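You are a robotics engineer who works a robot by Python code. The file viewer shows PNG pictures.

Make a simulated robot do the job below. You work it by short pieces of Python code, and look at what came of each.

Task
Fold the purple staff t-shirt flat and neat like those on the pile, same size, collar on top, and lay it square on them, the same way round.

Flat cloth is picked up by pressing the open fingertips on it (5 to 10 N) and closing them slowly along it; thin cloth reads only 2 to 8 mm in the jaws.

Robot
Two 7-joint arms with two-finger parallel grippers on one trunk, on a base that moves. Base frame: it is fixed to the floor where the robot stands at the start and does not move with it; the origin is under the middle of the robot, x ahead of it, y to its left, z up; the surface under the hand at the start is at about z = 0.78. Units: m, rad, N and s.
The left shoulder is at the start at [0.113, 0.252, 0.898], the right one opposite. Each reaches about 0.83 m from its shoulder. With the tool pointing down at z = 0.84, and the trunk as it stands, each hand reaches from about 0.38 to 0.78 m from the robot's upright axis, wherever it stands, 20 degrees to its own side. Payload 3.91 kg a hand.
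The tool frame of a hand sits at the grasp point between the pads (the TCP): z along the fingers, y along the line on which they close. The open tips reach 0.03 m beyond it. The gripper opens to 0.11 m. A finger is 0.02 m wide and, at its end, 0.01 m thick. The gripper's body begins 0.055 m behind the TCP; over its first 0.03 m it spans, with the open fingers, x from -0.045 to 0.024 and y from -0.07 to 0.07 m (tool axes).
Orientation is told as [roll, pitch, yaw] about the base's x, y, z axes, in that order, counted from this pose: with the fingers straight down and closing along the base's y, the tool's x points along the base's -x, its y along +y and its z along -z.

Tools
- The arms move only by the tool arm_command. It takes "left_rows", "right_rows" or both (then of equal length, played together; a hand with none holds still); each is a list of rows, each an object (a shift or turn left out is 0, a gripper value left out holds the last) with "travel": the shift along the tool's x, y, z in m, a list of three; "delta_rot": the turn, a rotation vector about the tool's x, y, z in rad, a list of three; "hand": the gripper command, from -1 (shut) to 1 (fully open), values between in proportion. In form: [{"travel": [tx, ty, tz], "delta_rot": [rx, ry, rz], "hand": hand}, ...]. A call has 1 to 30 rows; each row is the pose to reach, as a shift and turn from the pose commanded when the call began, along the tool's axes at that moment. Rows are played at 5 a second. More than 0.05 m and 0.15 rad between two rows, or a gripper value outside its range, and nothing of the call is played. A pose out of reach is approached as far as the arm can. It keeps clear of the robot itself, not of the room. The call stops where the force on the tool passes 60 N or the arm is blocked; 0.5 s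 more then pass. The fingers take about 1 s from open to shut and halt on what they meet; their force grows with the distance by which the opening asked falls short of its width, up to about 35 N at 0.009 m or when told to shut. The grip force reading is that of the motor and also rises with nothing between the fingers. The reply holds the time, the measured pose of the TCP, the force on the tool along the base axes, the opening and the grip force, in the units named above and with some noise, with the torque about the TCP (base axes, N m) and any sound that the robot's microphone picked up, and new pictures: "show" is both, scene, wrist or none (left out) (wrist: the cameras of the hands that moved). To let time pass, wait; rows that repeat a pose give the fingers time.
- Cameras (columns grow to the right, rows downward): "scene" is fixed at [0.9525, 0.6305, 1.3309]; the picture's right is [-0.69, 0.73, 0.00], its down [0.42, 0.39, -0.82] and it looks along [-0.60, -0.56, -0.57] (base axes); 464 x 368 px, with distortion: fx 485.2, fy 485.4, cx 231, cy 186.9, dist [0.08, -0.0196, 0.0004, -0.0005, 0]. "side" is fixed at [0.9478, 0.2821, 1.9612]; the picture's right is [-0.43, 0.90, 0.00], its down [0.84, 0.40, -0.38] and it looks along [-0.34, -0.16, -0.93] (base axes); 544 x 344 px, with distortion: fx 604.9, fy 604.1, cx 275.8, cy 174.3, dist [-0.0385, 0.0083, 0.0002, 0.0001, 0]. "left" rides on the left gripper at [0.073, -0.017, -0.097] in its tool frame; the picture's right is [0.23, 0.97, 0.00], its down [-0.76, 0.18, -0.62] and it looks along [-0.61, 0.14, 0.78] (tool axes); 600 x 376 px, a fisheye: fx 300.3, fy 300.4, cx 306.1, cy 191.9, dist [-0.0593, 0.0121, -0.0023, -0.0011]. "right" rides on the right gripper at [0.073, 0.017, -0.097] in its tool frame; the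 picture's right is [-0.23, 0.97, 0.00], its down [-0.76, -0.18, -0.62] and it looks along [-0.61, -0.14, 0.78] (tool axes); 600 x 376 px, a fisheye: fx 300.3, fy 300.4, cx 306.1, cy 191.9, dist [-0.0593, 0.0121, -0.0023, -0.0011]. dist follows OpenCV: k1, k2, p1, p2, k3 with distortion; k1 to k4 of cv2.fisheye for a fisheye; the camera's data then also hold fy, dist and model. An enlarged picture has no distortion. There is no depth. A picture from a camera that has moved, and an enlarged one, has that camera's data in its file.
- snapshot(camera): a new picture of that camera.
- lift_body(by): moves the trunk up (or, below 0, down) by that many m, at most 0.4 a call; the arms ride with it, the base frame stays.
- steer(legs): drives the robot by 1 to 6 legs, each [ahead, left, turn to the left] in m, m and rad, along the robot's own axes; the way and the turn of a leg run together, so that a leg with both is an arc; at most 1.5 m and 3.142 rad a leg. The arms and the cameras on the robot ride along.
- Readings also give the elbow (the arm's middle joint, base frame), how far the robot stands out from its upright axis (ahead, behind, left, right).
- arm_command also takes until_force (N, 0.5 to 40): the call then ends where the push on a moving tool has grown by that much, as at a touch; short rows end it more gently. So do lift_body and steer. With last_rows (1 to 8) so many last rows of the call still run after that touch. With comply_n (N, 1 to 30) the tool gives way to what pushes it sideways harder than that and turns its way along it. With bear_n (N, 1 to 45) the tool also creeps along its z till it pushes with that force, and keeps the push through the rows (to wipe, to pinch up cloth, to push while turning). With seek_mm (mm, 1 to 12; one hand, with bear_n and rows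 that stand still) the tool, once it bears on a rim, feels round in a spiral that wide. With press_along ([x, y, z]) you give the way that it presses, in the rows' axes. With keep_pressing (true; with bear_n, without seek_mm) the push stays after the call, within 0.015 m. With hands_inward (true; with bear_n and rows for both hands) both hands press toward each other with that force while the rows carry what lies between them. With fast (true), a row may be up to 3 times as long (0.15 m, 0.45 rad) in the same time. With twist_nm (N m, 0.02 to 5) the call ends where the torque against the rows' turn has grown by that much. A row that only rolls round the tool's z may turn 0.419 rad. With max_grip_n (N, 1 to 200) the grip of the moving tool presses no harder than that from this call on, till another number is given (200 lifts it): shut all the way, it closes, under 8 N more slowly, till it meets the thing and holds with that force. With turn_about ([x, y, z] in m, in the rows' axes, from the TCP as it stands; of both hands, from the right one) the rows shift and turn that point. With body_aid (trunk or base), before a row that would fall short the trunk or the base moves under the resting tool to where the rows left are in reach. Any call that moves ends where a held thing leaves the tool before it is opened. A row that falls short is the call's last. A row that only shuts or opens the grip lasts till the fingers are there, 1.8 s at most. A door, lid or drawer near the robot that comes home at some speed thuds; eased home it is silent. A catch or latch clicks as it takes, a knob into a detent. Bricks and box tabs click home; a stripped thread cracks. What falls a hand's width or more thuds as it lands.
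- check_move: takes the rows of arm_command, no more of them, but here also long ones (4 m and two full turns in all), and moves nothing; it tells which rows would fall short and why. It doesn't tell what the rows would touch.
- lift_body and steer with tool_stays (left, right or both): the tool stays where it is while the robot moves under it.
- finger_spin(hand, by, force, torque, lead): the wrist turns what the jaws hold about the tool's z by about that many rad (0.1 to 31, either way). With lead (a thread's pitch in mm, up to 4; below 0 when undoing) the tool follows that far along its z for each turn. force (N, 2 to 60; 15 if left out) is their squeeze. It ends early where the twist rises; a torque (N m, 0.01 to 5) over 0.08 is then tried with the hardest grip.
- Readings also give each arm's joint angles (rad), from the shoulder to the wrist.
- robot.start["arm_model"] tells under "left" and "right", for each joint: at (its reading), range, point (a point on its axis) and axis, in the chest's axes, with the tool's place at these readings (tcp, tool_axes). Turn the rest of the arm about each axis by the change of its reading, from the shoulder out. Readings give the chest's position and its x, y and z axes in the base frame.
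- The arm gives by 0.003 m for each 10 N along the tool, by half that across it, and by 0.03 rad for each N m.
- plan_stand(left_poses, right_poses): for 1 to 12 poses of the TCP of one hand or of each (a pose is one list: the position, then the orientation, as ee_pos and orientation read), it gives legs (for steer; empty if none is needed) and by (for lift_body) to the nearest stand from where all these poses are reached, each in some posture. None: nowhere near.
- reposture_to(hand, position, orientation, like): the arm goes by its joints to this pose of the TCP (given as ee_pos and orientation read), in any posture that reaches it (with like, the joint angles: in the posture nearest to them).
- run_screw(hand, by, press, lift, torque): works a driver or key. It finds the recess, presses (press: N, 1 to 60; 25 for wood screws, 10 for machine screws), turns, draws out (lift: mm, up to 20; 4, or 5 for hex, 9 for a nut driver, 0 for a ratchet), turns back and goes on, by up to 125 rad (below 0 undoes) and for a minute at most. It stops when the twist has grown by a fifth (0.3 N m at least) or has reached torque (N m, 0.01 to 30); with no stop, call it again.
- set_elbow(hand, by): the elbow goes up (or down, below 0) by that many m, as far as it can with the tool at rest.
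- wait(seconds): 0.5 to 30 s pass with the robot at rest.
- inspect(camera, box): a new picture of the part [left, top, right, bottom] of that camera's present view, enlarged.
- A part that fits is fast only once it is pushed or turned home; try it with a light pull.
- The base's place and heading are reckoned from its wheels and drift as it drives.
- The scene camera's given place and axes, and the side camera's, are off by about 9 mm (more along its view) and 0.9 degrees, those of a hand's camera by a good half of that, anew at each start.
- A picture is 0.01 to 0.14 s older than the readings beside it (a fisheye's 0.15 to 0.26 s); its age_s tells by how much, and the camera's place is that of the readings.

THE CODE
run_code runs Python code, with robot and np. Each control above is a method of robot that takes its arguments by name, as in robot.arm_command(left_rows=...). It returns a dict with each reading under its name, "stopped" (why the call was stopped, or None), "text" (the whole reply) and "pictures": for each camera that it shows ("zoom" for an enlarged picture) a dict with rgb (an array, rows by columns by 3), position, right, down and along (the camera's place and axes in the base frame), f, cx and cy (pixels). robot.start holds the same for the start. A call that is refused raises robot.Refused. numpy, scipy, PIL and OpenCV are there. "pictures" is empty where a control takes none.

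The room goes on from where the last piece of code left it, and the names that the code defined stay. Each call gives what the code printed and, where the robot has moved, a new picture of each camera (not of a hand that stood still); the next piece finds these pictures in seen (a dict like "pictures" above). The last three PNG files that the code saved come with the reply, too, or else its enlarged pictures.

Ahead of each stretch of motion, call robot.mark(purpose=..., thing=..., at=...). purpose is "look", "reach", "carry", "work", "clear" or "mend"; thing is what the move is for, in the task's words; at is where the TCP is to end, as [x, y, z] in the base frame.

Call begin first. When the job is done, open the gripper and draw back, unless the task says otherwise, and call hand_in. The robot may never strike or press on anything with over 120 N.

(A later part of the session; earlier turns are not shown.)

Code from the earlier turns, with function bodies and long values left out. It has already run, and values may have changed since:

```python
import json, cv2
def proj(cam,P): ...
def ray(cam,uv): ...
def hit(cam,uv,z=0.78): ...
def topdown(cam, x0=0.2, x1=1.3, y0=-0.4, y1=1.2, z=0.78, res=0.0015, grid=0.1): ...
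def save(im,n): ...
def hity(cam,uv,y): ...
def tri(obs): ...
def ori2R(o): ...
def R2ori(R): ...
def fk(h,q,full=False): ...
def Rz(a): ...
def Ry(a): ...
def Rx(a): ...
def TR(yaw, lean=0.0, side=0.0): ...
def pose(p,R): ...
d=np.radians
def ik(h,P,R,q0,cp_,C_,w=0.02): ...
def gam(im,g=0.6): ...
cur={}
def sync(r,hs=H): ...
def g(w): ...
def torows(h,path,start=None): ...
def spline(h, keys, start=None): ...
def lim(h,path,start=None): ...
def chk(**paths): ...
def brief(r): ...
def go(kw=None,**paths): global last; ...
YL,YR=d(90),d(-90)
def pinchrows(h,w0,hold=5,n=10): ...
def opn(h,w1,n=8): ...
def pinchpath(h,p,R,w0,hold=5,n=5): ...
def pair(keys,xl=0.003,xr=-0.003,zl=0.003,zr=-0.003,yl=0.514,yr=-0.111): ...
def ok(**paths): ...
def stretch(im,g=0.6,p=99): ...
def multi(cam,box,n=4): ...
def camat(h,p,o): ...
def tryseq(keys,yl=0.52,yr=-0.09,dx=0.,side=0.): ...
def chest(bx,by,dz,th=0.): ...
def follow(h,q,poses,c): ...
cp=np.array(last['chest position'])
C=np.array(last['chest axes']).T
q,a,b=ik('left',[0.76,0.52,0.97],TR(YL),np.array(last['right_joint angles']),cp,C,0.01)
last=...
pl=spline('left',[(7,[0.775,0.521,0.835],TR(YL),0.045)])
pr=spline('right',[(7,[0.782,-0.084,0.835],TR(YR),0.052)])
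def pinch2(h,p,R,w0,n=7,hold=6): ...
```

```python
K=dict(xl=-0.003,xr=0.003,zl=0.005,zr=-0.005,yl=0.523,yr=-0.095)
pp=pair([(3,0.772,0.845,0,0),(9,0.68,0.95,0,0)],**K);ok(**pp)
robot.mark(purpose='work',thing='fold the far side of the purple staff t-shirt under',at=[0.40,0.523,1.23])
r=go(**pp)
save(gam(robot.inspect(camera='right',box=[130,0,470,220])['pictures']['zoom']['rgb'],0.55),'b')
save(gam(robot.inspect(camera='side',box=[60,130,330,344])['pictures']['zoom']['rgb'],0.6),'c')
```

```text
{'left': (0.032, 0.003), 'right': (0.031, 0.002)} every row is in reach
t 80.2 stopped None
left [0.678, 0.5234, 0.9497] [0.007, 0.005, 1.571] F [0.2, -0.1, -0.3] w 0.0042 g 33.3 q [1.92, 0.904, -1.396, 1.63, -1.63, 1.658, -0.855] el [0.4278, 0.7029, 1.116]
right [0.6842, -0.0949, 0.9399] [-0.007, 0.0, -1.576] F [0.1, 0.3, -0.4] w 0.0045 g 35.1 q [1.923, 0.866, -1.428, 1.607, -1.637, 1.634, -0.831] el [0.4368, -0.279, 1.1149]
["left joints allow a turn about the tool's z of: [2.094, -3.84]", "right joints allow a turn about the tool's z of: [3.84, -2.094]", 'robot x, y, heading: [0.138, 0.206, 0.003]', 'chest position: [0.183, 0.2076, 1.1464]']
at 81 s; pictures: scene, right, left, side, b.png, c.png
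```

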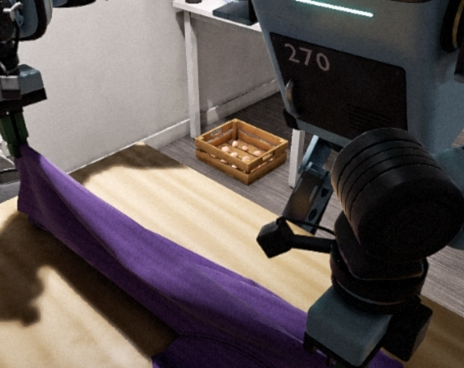

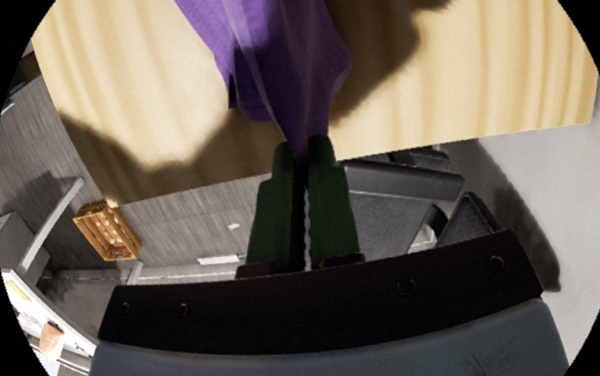

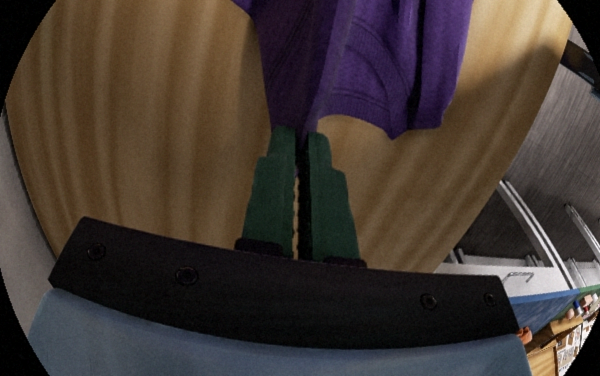

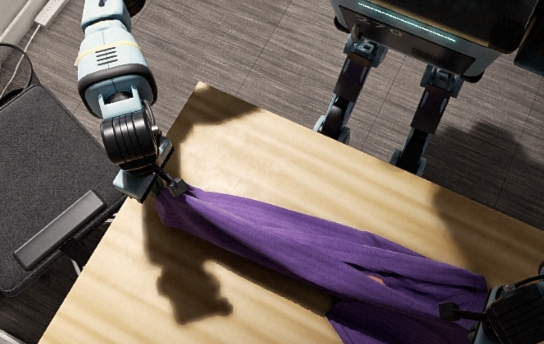

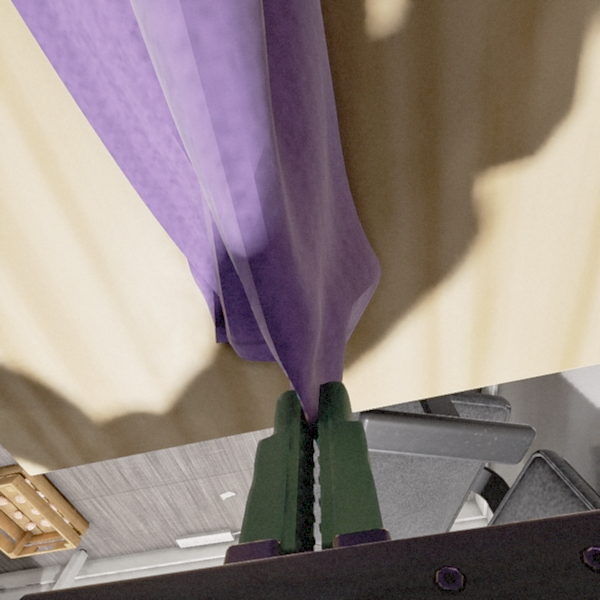

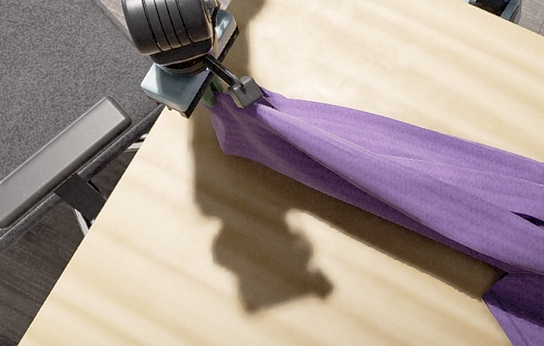

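```python
K=dict(xl=-0.003,xr=0.003,zl=0.005,zr=-0.005,yl=0.526,yr=-0.100)
for top in [(0.41,1.25,-10),(0.42,1.24,-10),(0.43,1.24,-15),(0.44,1.23,-15)]:
    pp=pair([(8,0.56,1.12,top[2]/2,0),(16,top[0],top[1],top[2],0)],**K)
    try: ok(**pp);break
    except AssertionError: pp=None
print(top)
r=go(**pp)
```

```text
{'left': (0.027, 0.011), 'right': (0.027, 0.011)} left hand would fall short: row 16 (row 16: joint 1, 6 at its end (1 is at the shoulder); short by 0.026 m and 0.017 rad; another posture of the arm reaches the last pose; with body_aid the robot looks for a place from which the rows are in reach)
{'left': (0.028, 0.011), 'right': (0.028, 0.011)} left hand would fall short: row 16 (row 16: joint 1, 6 at its end (1 is at the shoulder); short by 0.009 m and 0.0 rad; another posture of the arm reaches the last pose; with body_aid the robot looks for a place from which the rows are in reach)
{'left': (0.028, 0.016), 'right': (0.028, 0.016)} every row is in reach
(0.43, 1.24, -15)
t 85.0 stopped None
left [0.4281, 0.5275, 1.2407] [-0.253, 0.0, 1.567] F [-0.1, -0.6, -0.4] w 0.0039 g 32.7 q [2.906, 1.225, -1.412, 2.194, -0.92, 2.011, -0.436] el [0.287, 0.763, 1.2482]
right [0.4349, -0.0994, 1.2319] [0.253, -0.002, -1.574] F [0.1, 1.0, -1.6] w 0.0045 g 35.4 q [2.756, 1.189, -1.272, 2.217, -0.944, 2.012, -0.367] el [0.3079, -0.3419, 1.2431]
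["left joints allow a turn about the tool's z of: [2.443, -3.316]", "right joints allow a turn about the tool's z of: [3.316, -2.618]", 'robot x, y, heading: [0.1378, 0.206, 0.003]', 'chest position: [0.1819, 0.2075, 1.1464]']
at 85 s; pictures: scene, right, left, side
```

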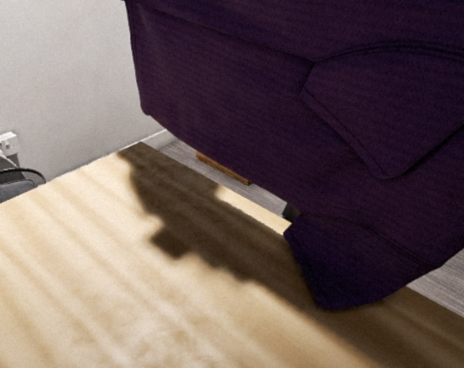

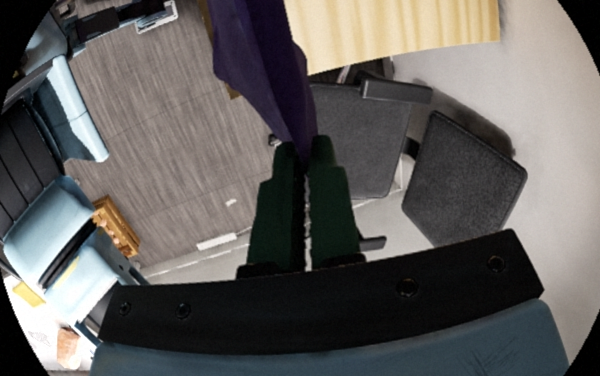

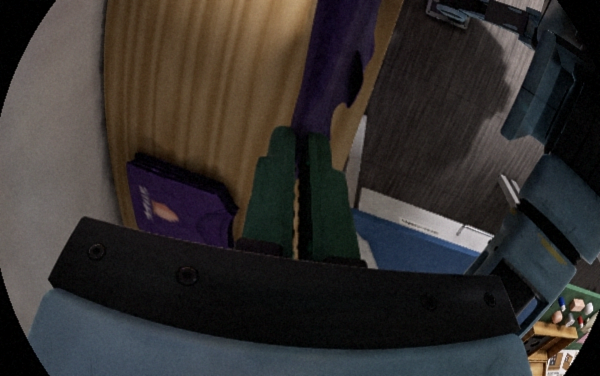

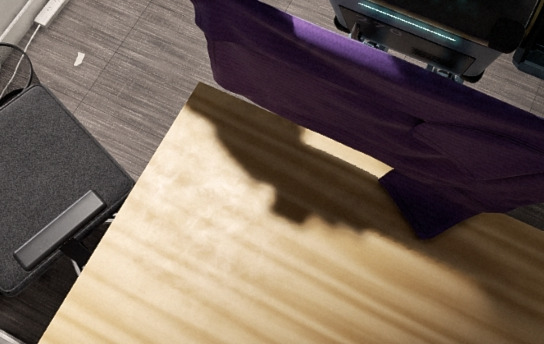

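```python
Z2=multi('left',[110,135,250,265],3);save(stretch(Z2['rgb'],0.55,95),'a')
t=dict(Z2);t['rgb']=stretch(Z2['rgb'],0.55,95)
save(topdown(t,0.5,1.1,0.8,1.4,z=0.83,res=0.0008,grid=0.05),'b')
save(cv2.resize(gam(robot.inspect(camera='scene',box=[100,0,464,330])['pictures']['zoom']['rgb'],0.5),None,fx=1.7,fy=1.7),'c')
```

```text
at 88 s; pictures: a.png, b.png, c.png
```

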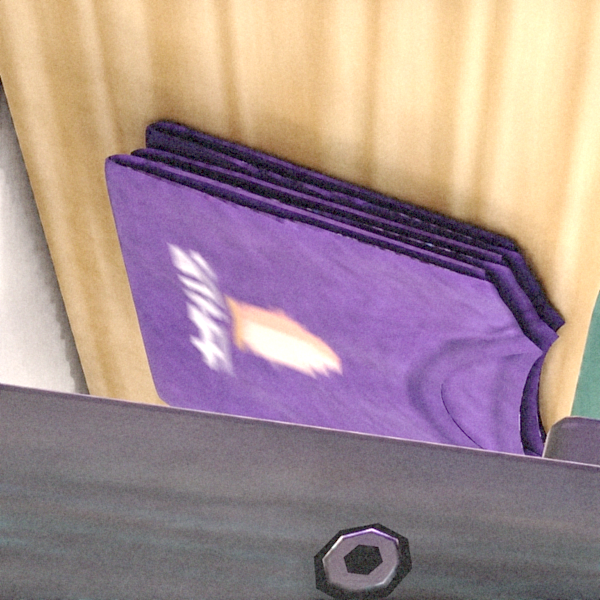

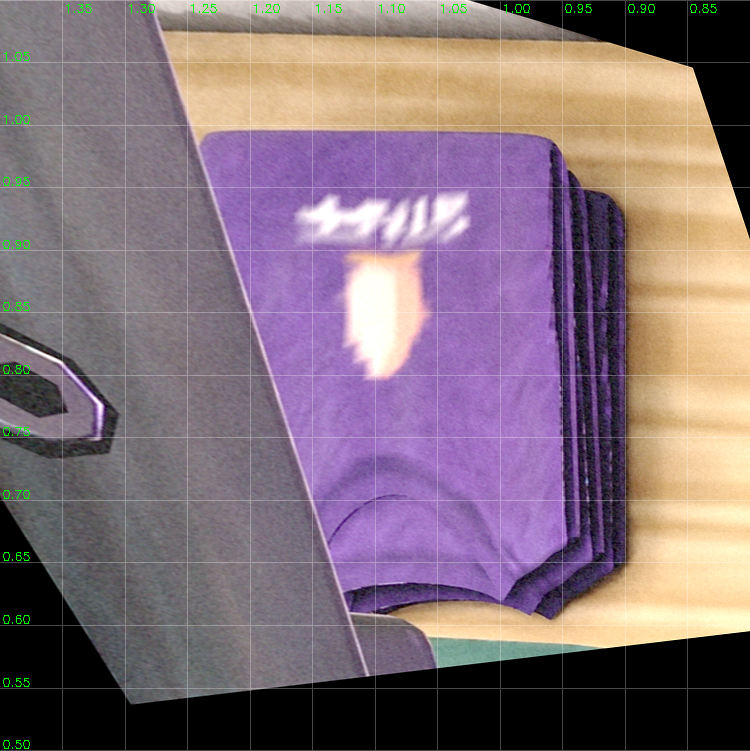

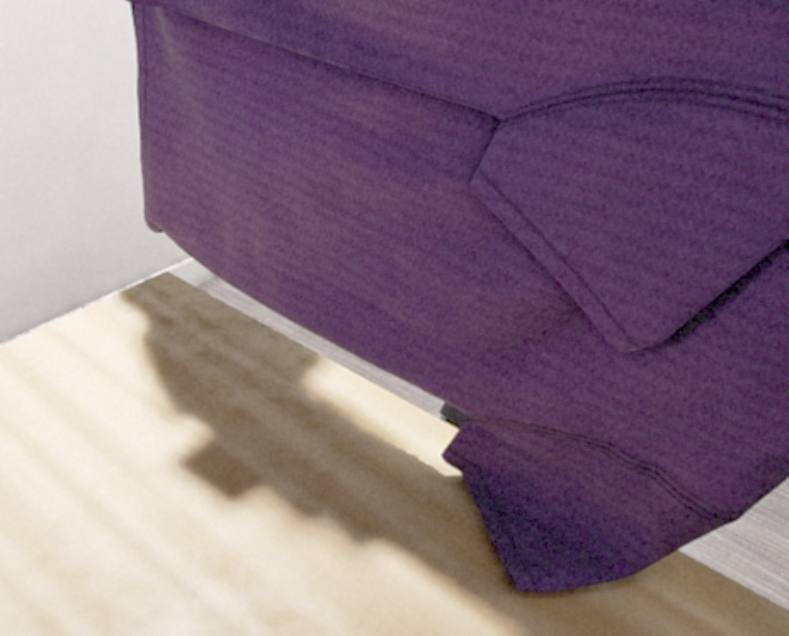

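```python
for xe,le in [(0.815,12),(0.81,8),(0.81,0)]:
    pp=pair([(3,0.447,1.19,-13,0),(12,0.625,1.012,-5,0),(21,0.785,0.856,le*0.6,0),(26,xe,0.820,le,0)],**K)
    try: ok(**pp);break
    except AssertionError: pp=None
print(xe,le)
robot.mark(purpose='work',thing='fold the far side of the purple staff t-shirt under',at=[xe,0.526,0.825])
r=go(**pp)
```

```text
{'left': (0.031, 0.024), 'right': (0.031, 0.024)} left hand would fall short: row 24, 25, 26 (row 24: the arm is stretched; short by 0.009 m and 0.017 rad; the last pose is in reach with the trunk moved by -0.1 m; with body_aid the robot looks for a place from which the rows are in reach)
right hand would fall short: row 23, 24, 25, 26 (row 23: the arm is stretched; short by 0.006 m and 0.0 rad; the last pose is in reach with the trunk moved by -0.15 m; with body_aid the robot looks for a place from which the rows are in reach)
{'left': (0.031, 0.019), 'right': (0.031, 0.019)} left hand would fall short: row 25, 26 (row 25: the arm is stretched; short by 0.003 m and 0.0 rad; the last pose is in reach with the trunk moved by -0.05 m; with body_aid the robot looks for a place from which the rows are in reach)
right hand would fall short: row 24, 25, 26 (row 24: the arm is stretched; short by 0.004 m and 0.0 rad; the last pose is in reach with the trunk moved by -0.05 m; with body_aid the robot looks for a place from which the rows are in reach)
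{'left': (0.031, 0.016), 'right': (0.031, 0.016)} every row is in reach
0.81 0
t 93.7 stopped None
left [0.806, 0.526, 0.8208] [0.004, 0.002, 1.569] F [-0.6, -0.4, 2.4] w 0.0042 g 33.2 q [1.852, 0.421, -1.669, 0.658, -1.536, 1.339, -1.332] el [0.51, 0.5681, 1.081]
right [0.812, -0.0996, 0.8107] [-0.007, 0.0, -1.573] F [-1.1, 1.2, 3.5] w 0.0045 g 34.7 q [1.827, 0.344, -1.649, 0.536, -1.541, 1.337, -1.375] el [0.5151, -0.129, 1.073]
["left joints allow a turn about the tool's z of: [1.571, -4.363]", "right joints allow a turn about the tool's z of: [4.363, -1.571]", 'robot x, y, heading: [0.1379, 0.206, 0.003]', 'chest position: [0.1807, 0.2076, 1.1497]']
at 94 s; pictures: scene, right, left, side
```

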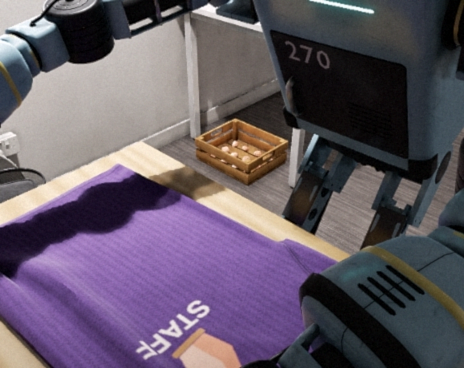

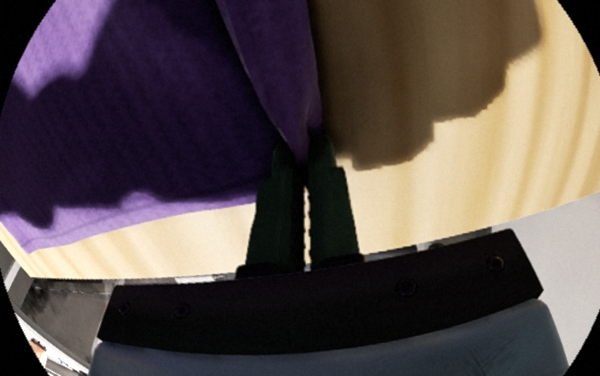

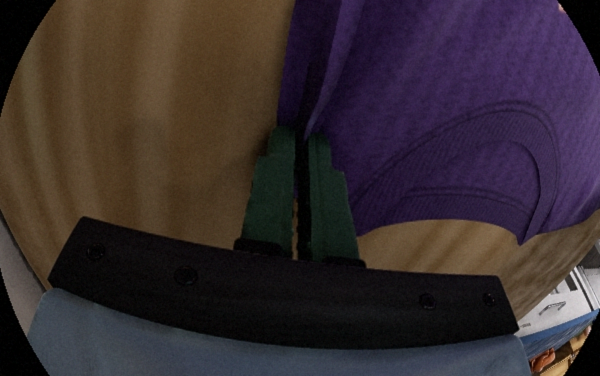

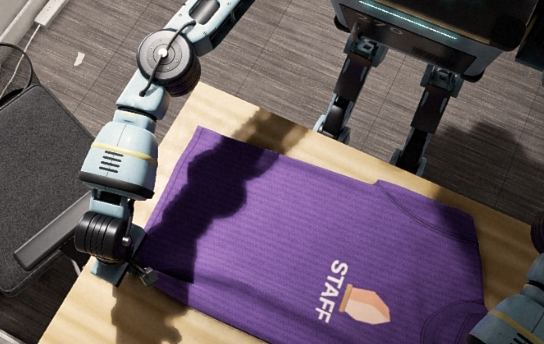

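```python
sync(last)
def rel(h,yaw,dx,tgt,w=0.05):
    p=cur[h][0];R=TR(yaw)
    return spline(h,[(1,p+[0,0,0.005],R,0.012),(3,p+[0,0,0.009],R,0.026),(6,p+[dx,0,0.026],R,0.026),(9,p+[dx*0.7,0,0.07],R,0.03),(18,tgt,R,w)])
for dx in [0.022,0.016,0.012,0.008]:
    pp=dict(left=rel('left',YL,dx,[0.57,0.52,0.90],0.045),right=rel('right',YR,dx,[0.585,-0.105,0.90],0.055))
    try: ok(**pp);break
    except AssertionError: pp=None
robot.mark(purpose='reach',thing='purple staff t-shirt (near fold line)',at=[0.57,0.52,0.90])
r=go(**pp)
```

```text
{'left': (0.046, 0.005), 'right': (0.044, 0.007)} right hand would fall short: row 6 (row 6: the arm is stretched; short by 0.007 m and 0.0 rad; another posture of the arm reaches the last pose; with body_aid the robot looks for a place from which the rows are in reach)
{'left': (0.045, 0.005), 'right': (0.044, 0.007)} every row is in reach
t 97.8 stopped None
left [0.5705, 0.5205, 0.8983] [0.002, -0.004, 1.571] F [0.0, 0.0, 0.0] w 0.0451 g 0.0 q [2.061, 1.131, -1.752, 2.073, -1.641, 1.429, -0.625] el [0.3691, 0.7481, 1.1351]
right [0.5859, -0.1055, 0.899] [0.0, -0.002, -1.574] F [0.1, -0.1, -0.2] w 0.0546 g 0.2 q [2.04, 1.105, -1.724, 2.016, -1.637, 1.435, -0.651] el [0.3761, -0.3281, 1.1331]
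["left joints allow a turn about the tool's z of: [2.269, -3.491]", "right joints allow a turn about the tool's z of: [3.665, -2.269]", 'robot x, y, heading: [0.138, 0.206, 0.003]', 'chest position: [0.1829, 0.2077, 1.1458]']
at 98 s; pictures: scene, right, left, side
```

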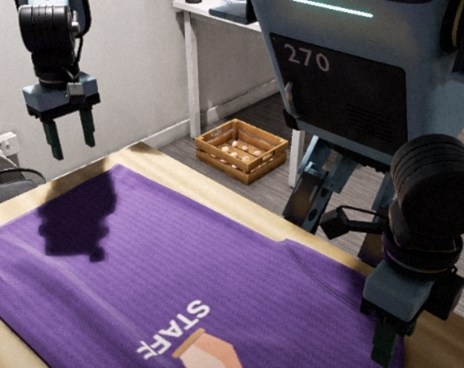

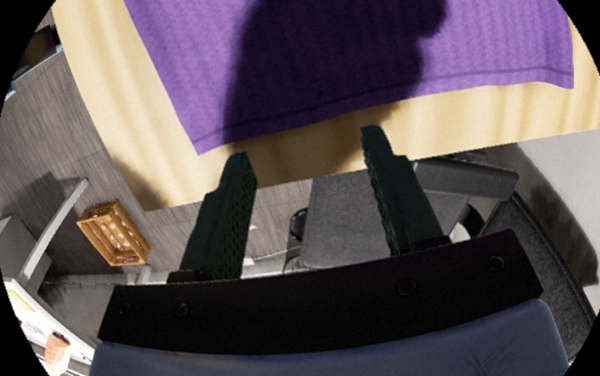

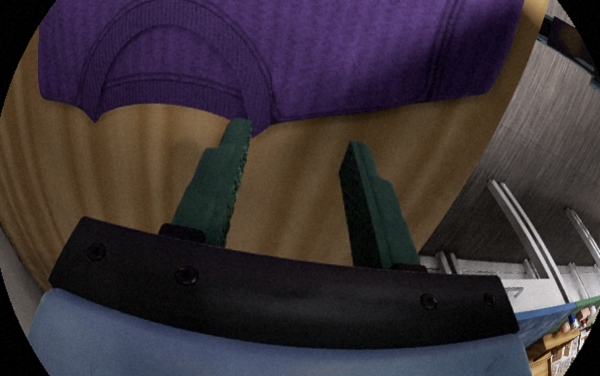

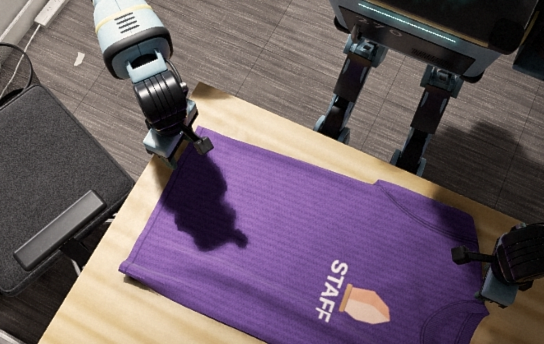

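```python
P3=dict(seen)
save(gam(topdown(seen['left'],0.38,0.92,0.4,0.65,z=0.790,res=0.0006,grid=0.05),0.6),'a')
save(gam(topdown(seen['right'],0.38,0.92,-0.2,0.05,z=0.783,res=0.0006,grid=0.05),0.7),'b')
zs=robot.inspect(camera='side',box=[90,110,520,344])['pictures']['zoom']
save(gam(topdown(seen['side'],0.35,0.95,-0.22,0.65,z=0.785,res=0.0009,grid=0.05),0.8),'c')
print(hit(seen['left'],[[94,122],[255,137],[430,100],[42,97]],0.79),hit(seen['right'],[[198,155],[573,88]],0.783))
```

```text
[[0.75800957 0.57087775 0.79      ]
 [0.60200401 0.56222142 0.79      ]
 [0.47853909 0.49681629 0.79      ]
 [0.83466425 0.5482669  0.79      ]] [[ 0.48147657 -0.13513174  0.783     ]
 [ 0.86137665 -0.12679931  0.783     ]]
at 98 s; pictures: a.png, b.png, c.png
```

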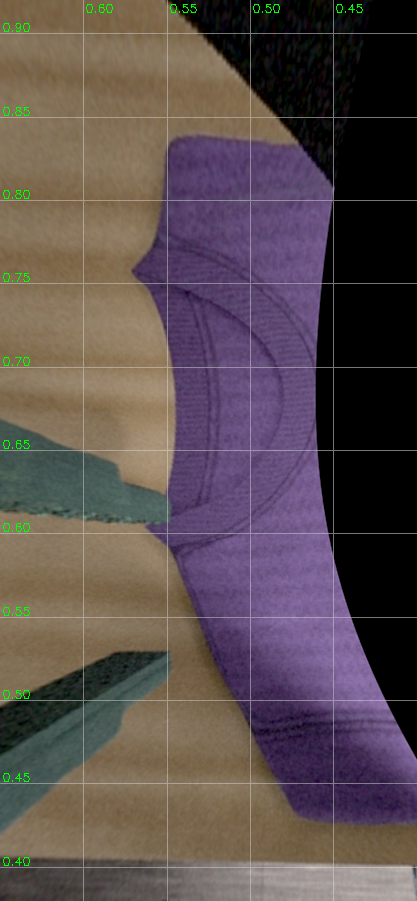

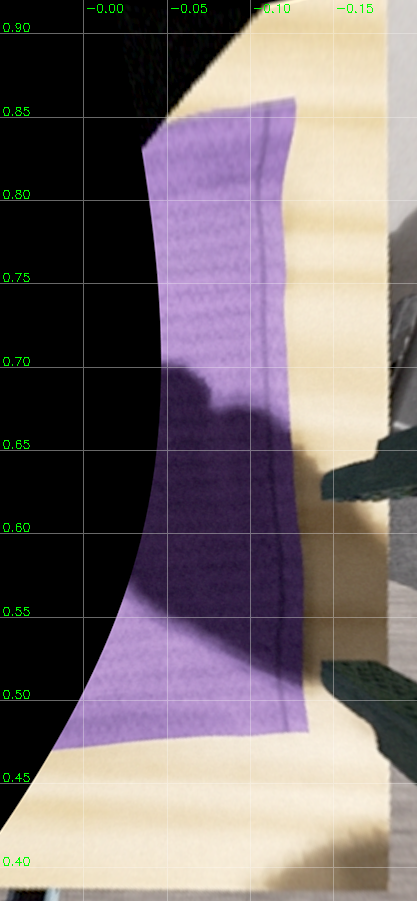

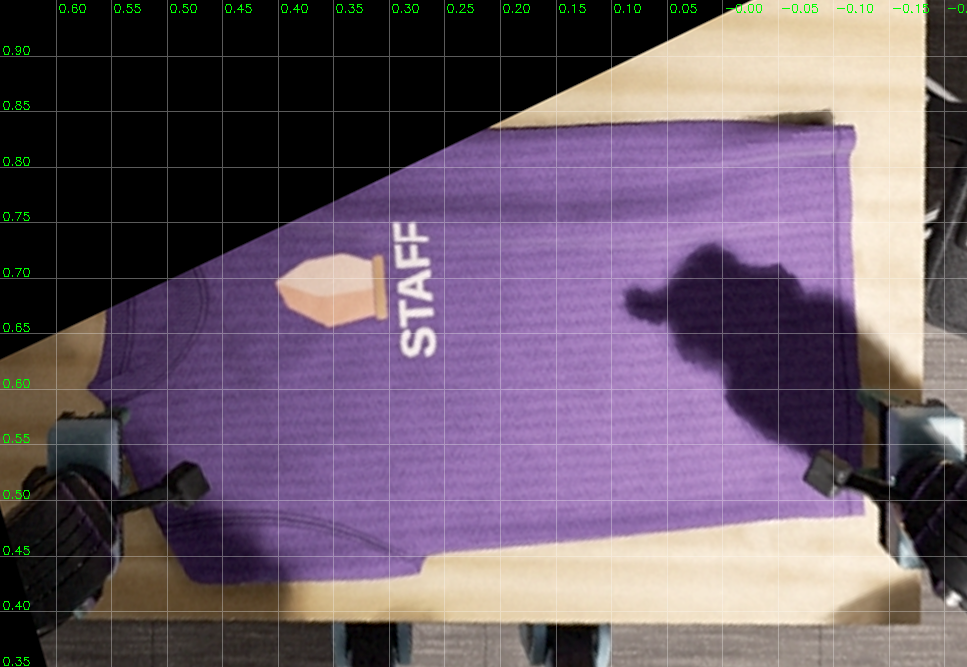

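```python
pl=spline('left',[(4,[0.555,0.512,0.827],TR(YL),0.045)]);pr=spline('right',[(4,[0.574,-0.108,0.821],TR(YR),0.06)])
ok(left=pl,right=pr)
robot.mark(purpose='reach',thing='purple staff t-shirt (near fold line)',at=[0.555,0.512,0.818])
r=go(left=pl,right=pr)
def pinch3(h,w0,shift,n=8,hold=5):
    p,R=cur[h];shift=np.array(shift,float)
    return [(p,R,w0)]*hold+[(p+shift*(i+1)/n,R,w0*(1-(i+1)/n)) for i in range(n)]+[(p+shift,R,0.0)]*2
robot.mark(purpose='work',thing='pinch up the purple staff t-shirt (near fold line)',at=[0.575,0.512,0.818])
r=go(dict(bear_n=9),left=pinch3('left',0.045,[0.020,0,0]),right=pinch3('right',0.06,[0.027,0,0]))
save(gam(robot.inspect(camera='left',box=[200,20,400,220])['pictures']['zoom']['rgb'],0.6),'a')
save(gam(robot.inspect(camera='right',box=[200,40,400,240])['pictures']['zoom']['rgb'],0.5),'b')
```

```text
{'left': (0.019, 0.0), 'right': (0.02, 0.0)} every row is in reach
t 99.1 stopped None
left [0.5552, 0.5122, 0.8257] [0.004, -0.004, 1.571] F [0.0, 0.1, 0.1] w 0.0451 g 0.0 q [1.906, 1.101, -1.812, 2.066, -1.798, 1.293, -0.567] el [0.374, 0.7429, 1.108]
right [0.5749, -0.1094, 0.8192] [0.0, -0.003, -1.573] F [0.0, 0.0, 0.2] w 0.0596 g 0.0 q [1.902, 1.087, -1.812, 1.981, -1.78, 1.271, -0.635] el [0.378, -0.3249, 1.1071]
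["left joints allow a turn about the tool's z of: [2.443, -3.491]", "right joints allow a turn about the tool's z of: [3.665, -2.269]", 'robot x, y, heading: [0.1379, 0.206, 0.003]', 'chest position: [0.1819, 0.2076, 1.1469]']
t 102.3 stopped None
left [0.5743, 0.5119, 0.8152] [0.0, 0.002, 1.564] F [-2.7, 0.3, 8.7] w 0.0034 g 29.9 q [1.88, 1.056, -1.799, 1.979, -1.792, 1.271, -0.613] el [0.3861, 0.7351, 1.1019]
right [0.601, -0.1084, 0.8089] [0.002, -0.002, -1.573] F [-2.5, 0.6, 8.6] w 0.0042 g 29.8 q [1.878, 1.023, -1.796, 1.864, -1.763, 1.253, -0.688] el [0.3949, -0.3129, 1.1002]
["left joints allow a turn about the tool's z of: [2.443, -3.665]", "right joints allow a turn about the tool's z of: [3.665, -2.269]", 'robot x, y, heading: [0.1379, 0.206, 0.003]', 'chest position: [0.1806, 0.2078, 1.147]']
at 103 s; pictures: scene, right, left, side, a.png, b.png
```

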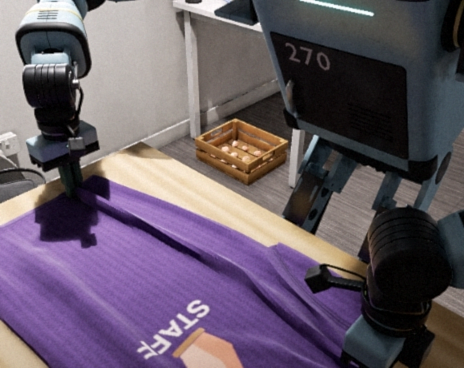

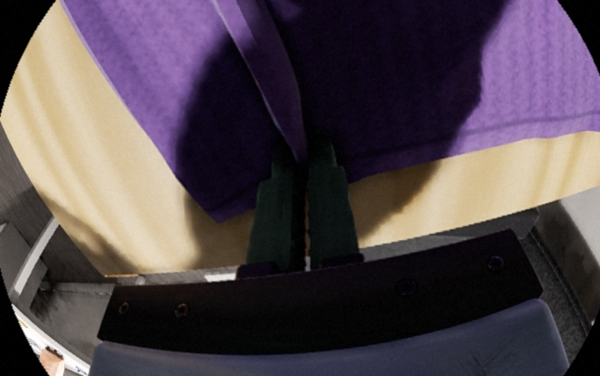

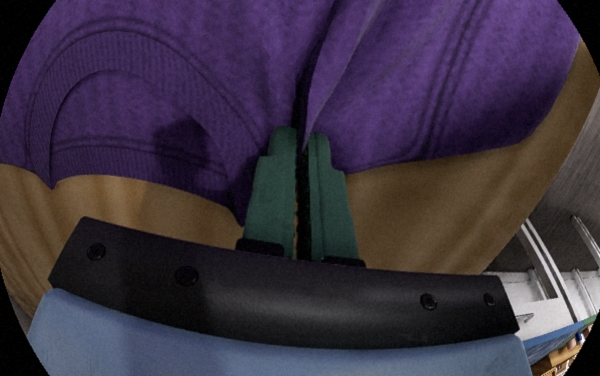

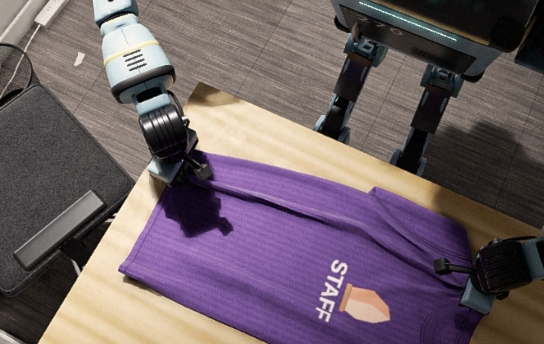

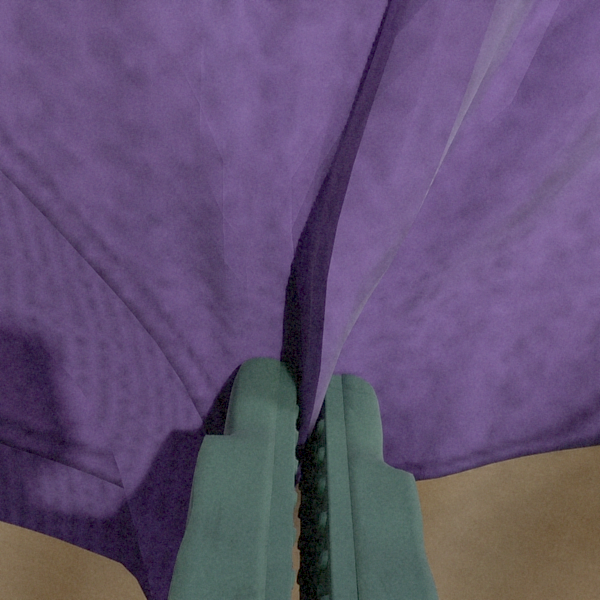

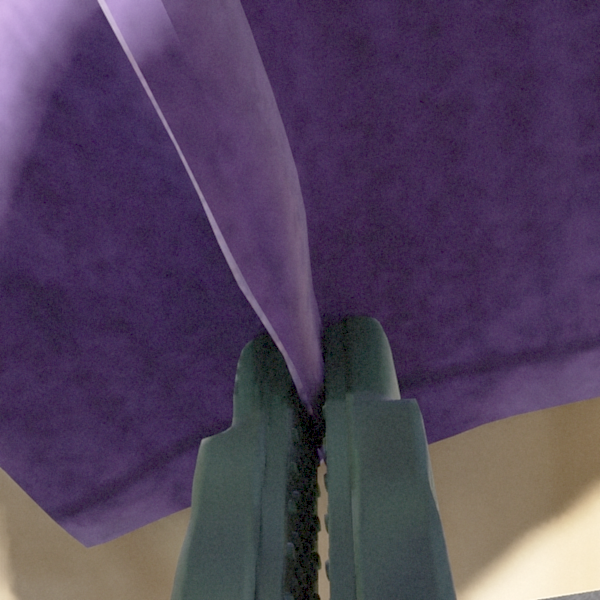

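```python
pl=spline('left',[(3,[0.586,0.514,0.848],TR(YL),0),(10,[0.69,0.515,0.965],TR(YL,d(-6)),0),(18,[0.795,0.515,1.06],TR(YL,d(-12)),0)])
pr=spline('right',[(3,[0.611,-0.110,0.840],TR(YR),0),(10,[0.705,-0.111,0.945],TR(YR,d(-6)),0),(18,[0.800,-0.111,1.025],TR(YR,d(-12)),0)])
ok(left=pl,right=pr)
robot.mark(purpose='work',thing='fold the near side of the purple staff t-shirt under',at=[0.795,0.515,1.06])
r=go(left=pl,right=pr)
save(gam(robot.inspect(camera='left',box=[170,0,470,200])['pictures']['zoom']['rgb'],0.55),'a')
save(gam(robot.inspect(camera='right',box=[130,0,430,200])['pictures']['zoom']['rgb'],0.55),'b')
```

```text
{'left': (0.025, 0.015), 'right': (0.023, 0.015)} every row is in reach
t 106.7 stopped None
left [0.7969, 0.5153, 1.0555] [-0.21, -0.004, 1.573] F [-0.2, -0.3, -0.5] w 0.0034 g 30.0 q [2.218, 0.649, -1.566, 1.154, -1.59, 1.552, -1.065] el [0.4789, 0.6371, 1.1891]
right [0.801, -0.1105, 1.0204] [0.206, 0.001, -1.564] F [0.0, 0.7, -1.0] w 0.0042 g 30.3 q [2.168, 0.667, -1.588, 1.148, -1.597, 1.487, -1.093] el [0.4781, -0.227, 1.174]
["left joints allow a turn about the tool's z of: [1.92, -4.014]", "right joints allow a turn about the tool's z of: [4.014, -1.92]", 'robot x, y, heading: [0.1379, 0.206, 0.003]', 'chest position: [0.1823, 0.2077, 1.1468]']
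at 107 s; pictures: scene, right, left, side, a.png, b.png
```

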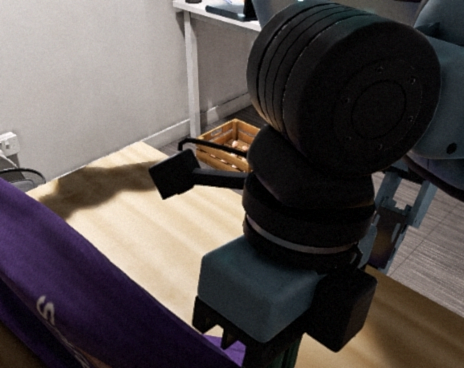

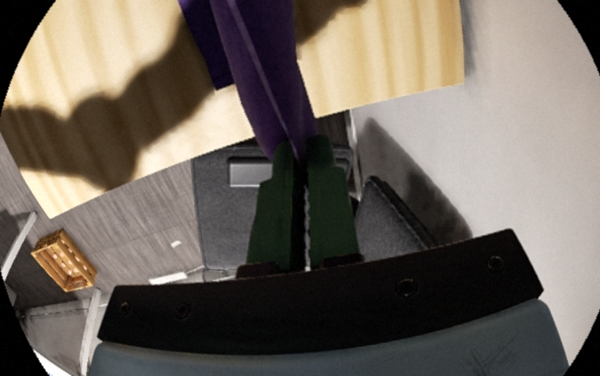

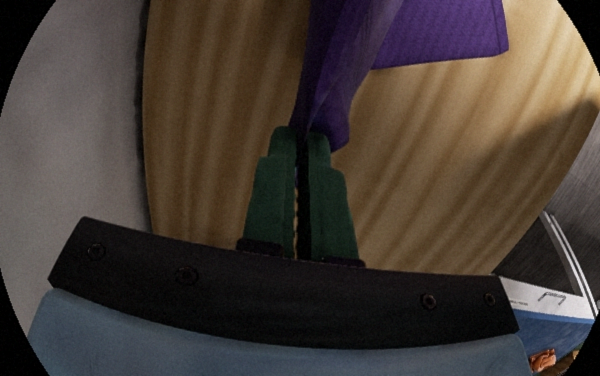

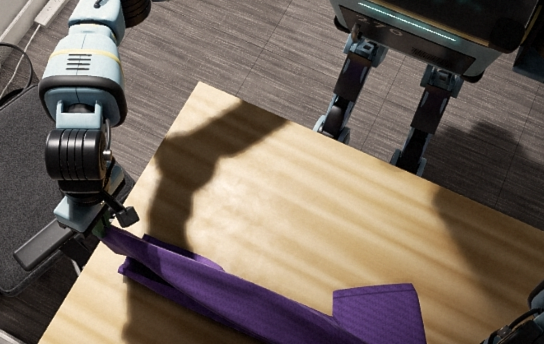

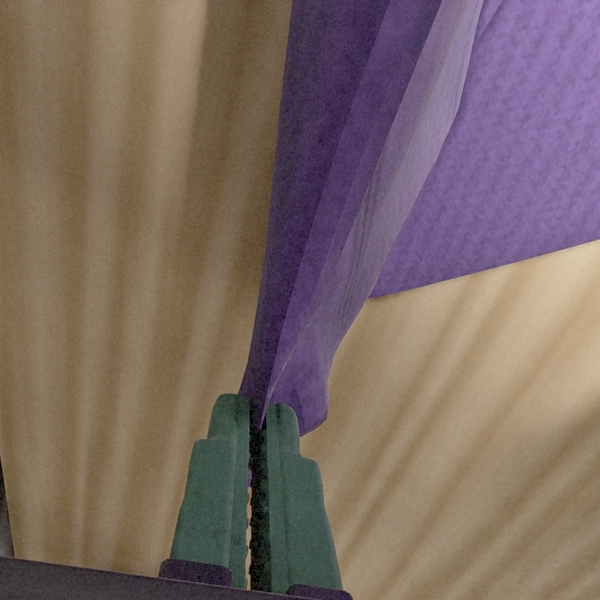

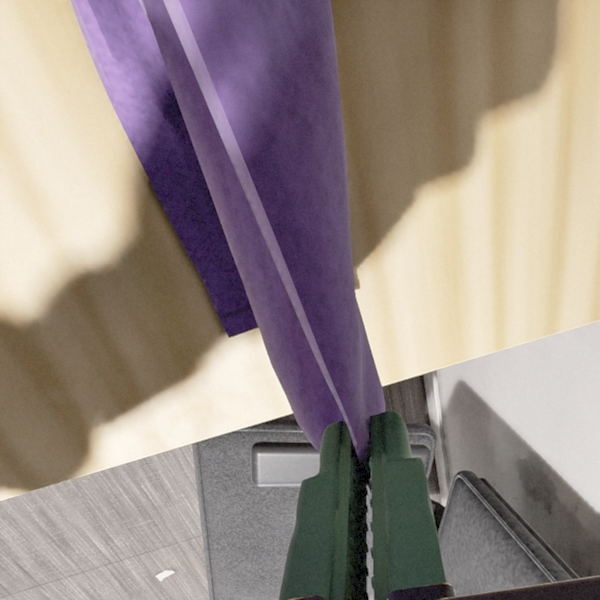

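```python
save(stretch(multi('left',[300,0,460,110],2)['rgb'],0.6,90),'a')
save(cv2.resize(stretch(multi('side',[280,250,470,344],2)['rgb'],0.55,80),None,fx=1.6,fy=1.6),'b')
save(cv2.resize(stretch(multi('side',[90,200,290,330],2)['rgb'],0.55,80),None,fx=1.6,fy=1.6),'c')
print(hit(seen['left'],[[508,51]],0.788),hit(seen['side'],[[412,283],[334,292],[119,271],[145,234]],0.785))
print(proj(seen['left'],np.array([[0.80,0.40,0.79],[0.77,0.40,0.79],[0.80,0.49,0.9]])),proj(seen['side'],np.array([[0.80,0.40,0.79],[0.77,0.40,0.79]])))
```

```text
[[0.61359403 0.41369979 0.788     ]] [[ 0.60945991  0.41596013  0.785     ]
 [ 0.69169719  0.28488704  0.785     ]
 [ 0.83791225 -0.11455755  0.785     ]
 [ 0.74954757 -0.10646799  0.785     ]]
[[374.20927876 -20.95355291]
 [399.18404906 -12.67404514]
 [347.06947256  59.90360117]] [[367.65462478 370.52544006]
 [373.81264354 355.45865234]]
at 108 s; pictures: a.png, b.png, c.png
```

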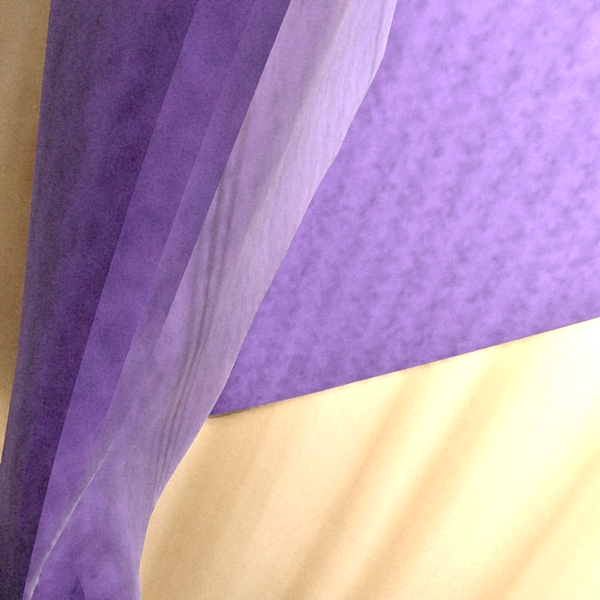

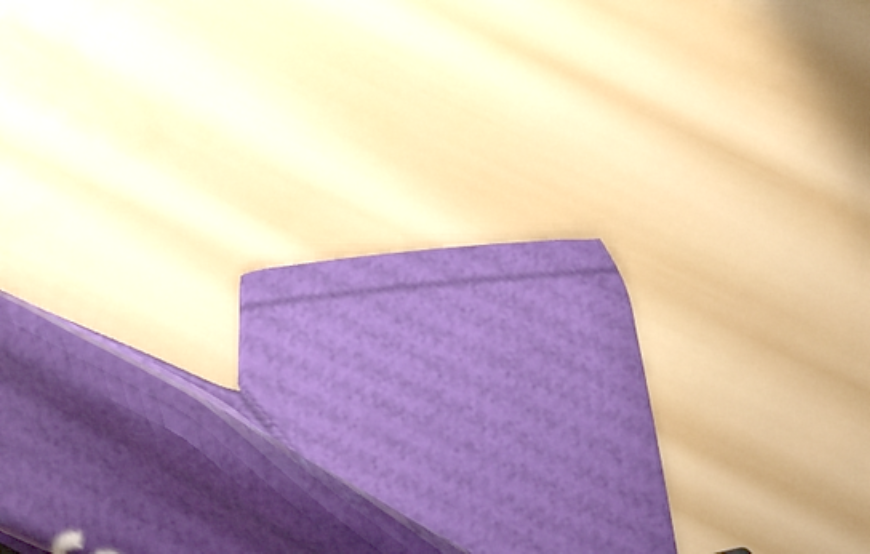

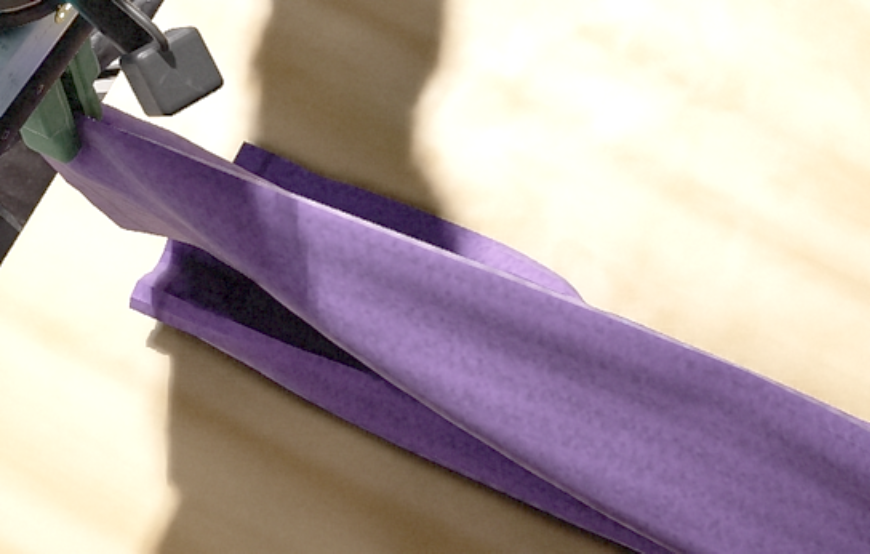

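```python
def tip(x,y,h,yaw,lean,z0,side=0.):
    R=TR(yaw,d(lean),d(side));return np.array([x,y,z0-0.03+h])-0.03*R[:,2],R
for le in [-28,-20,-12]:
    pl=spline('left',[(i,*tip(x,0.515,h,YL,l,0.815),0) for i,x,h,l in [(3,0.775,0.232,-13),(11,0.675,0.115,(le-12)/2),(20,0.573,0.014,le)]])
    pr=spline('right',[(i,*tip(x,-0.111,h,YR,l,0.809),0) for i,x,h,l in [(3,0.783,0.203,-13),(11,0.692,0.102,(le-12)/2),(20,0.599,0.014,le)]])
    try: ok(left=pl,right=pr);break
    except AssertionError: pl=None
print(le)
robot.mark(purpose='work',thing='fold the near side of the purple staff t-shirt under',at=[float(v) for v in pl[-1][0]])
r=go(left=pl,right=pr)
```

```text
{'left': (0.022, 0.016), 'right': (0.02, 0.016)} every row is in reach
-28
t 112.1 stopped None
left [0.5597, 0.5147, 0.8212] [-0.49, -0.005, 1.572] F [0.3, -0.2, 0.2] w 0.0034 g 30.6 q [1.761, 1.246, -1.826, 2.314, -2.503, 1.107, -0.23] el [0.326, 0.766, 1.0941]
right [0.5853, -0.1116, 0.8153] [0.49, 0.0, -1.566] F [-0.2, 0.5, -0.4] w 0.0042 g 29.9 q [1.758, 1.232, -1.799, 2.215, -2.45, 1.04, -0.307] el [0.331, -0.348, 1.0928]
["left joints allow a turn about the tool's z of: [2.967, -3.316]", "right joints allow a turn about the tool's z of: [3.491, -2.967]", 'robot x, y, heading: [0.1379, 0.206, 0.003]', 'chest position: [0.1819, 0.2078, 1.1464]']
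at 112 s; pictures: scene, right, left, side
```

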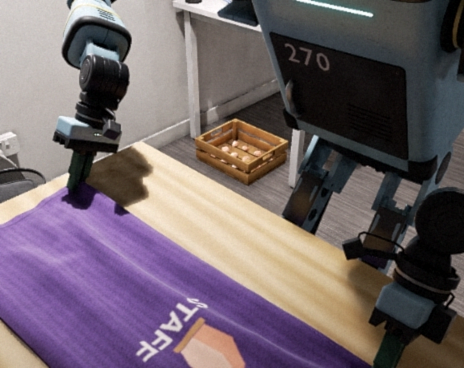

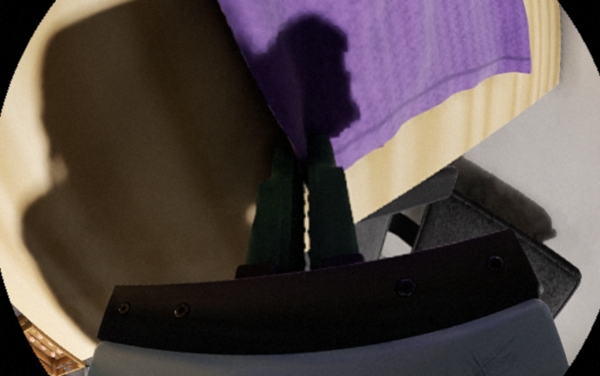

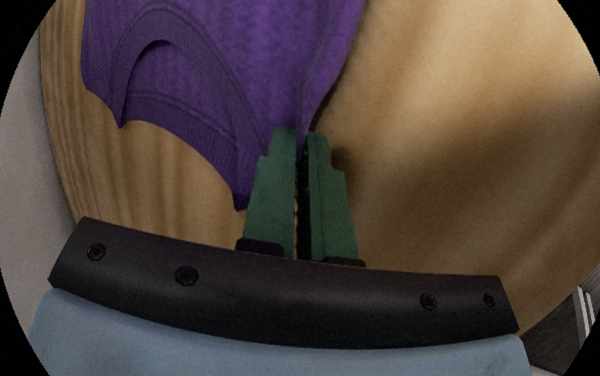

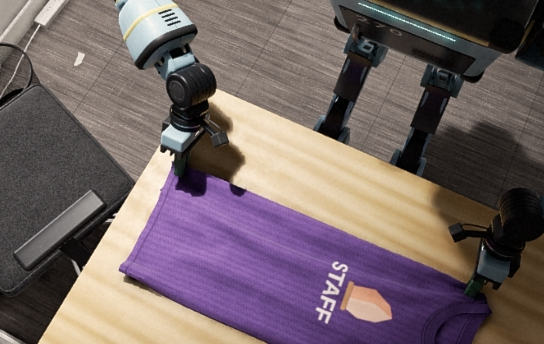

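```python
zs=robot.inspect(camera='side',box=[100,130,510,344])['pictures']['zoom']
save(gam(topdown(seen['side'],0.45,0.95,-0.2,0.62,z=0.792,res=0.0008,grid=0.05),0.8),'c')
save(cv2.resize(gam(zs['rgb'],0.7),None,fx=2,fy=2),'b')
save(gam(topdown(seen['left'],0.48,0.92,0.4,0.65,z=0.795,res=0.0006,grid=0.05),0.6),'a')
```

```text
at 112 s; pictures: c.png, b.png, a.png
```

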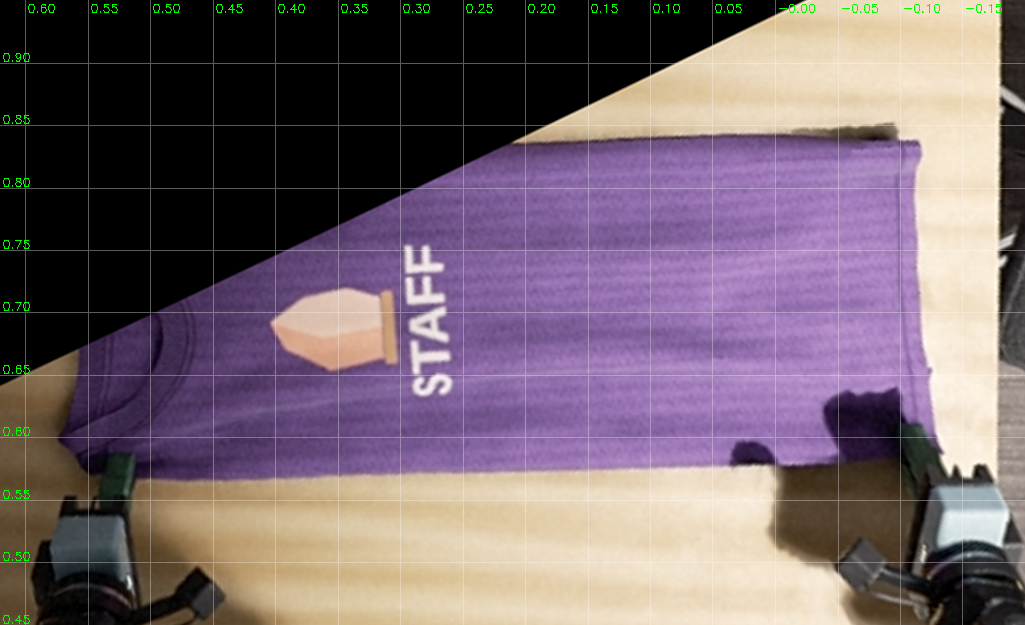

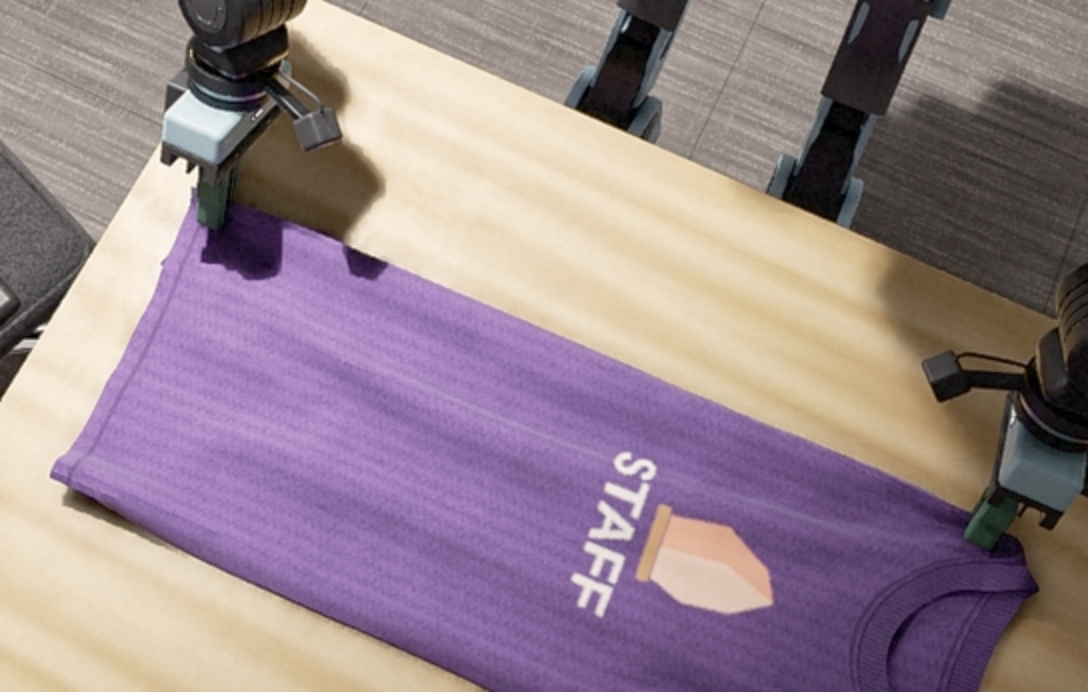

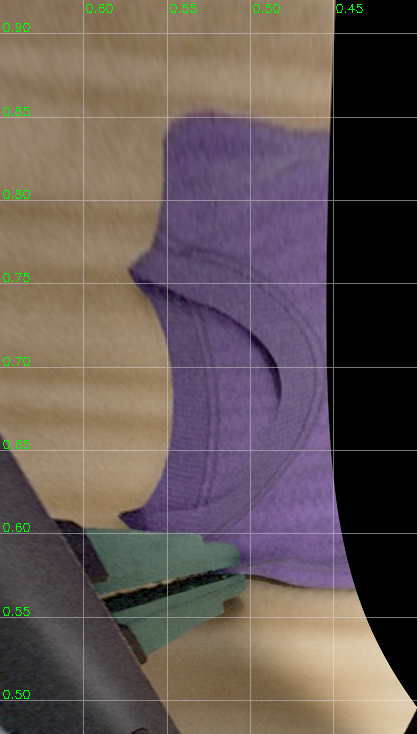

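```python
save(cv2.resize(gam(P3['scene']['rgb'],0.6),None,fx=2.2,fy=2.2),'a')
save(cv2.resize(gam(robot.inspect(camera='side',box=[290,0,544,200])['pictures']['zoom']['rgb'],0.55),None,fx=1.8,fy=1.8),'b')
save(cv2.resize(gam(robot.inspect(camera='scene',box=[240,80,464,290])['pictures']['zoom']['rgb'],0.55),None,fx=2,fy=2),'c')
for x in [0.9,0.95,1.0,1.05,1.1,1.15]:
    print(x,robot.plan_stand(left_poses=[pose([x,0.31,0.89],TR(YL))],right_poses=[pose([x,0.10,0.89],TR(YL))])['text'].replace('\n',' '))
```

```text
0.9 legs: [[0.225, 0.0, 0.0]] by: 0.0
0.95 legs: [[0.225, 0.0, 0.0]] by: 0.0
1.0 legs: [[0.225, 0.0, 0.0]] by: 0.0
1.05 legs: None by: None
1.1 legs: None by: None
1.15 legs: None by: None
at 112 s; pictures: scene, side, a.png, b.png, c.png
```

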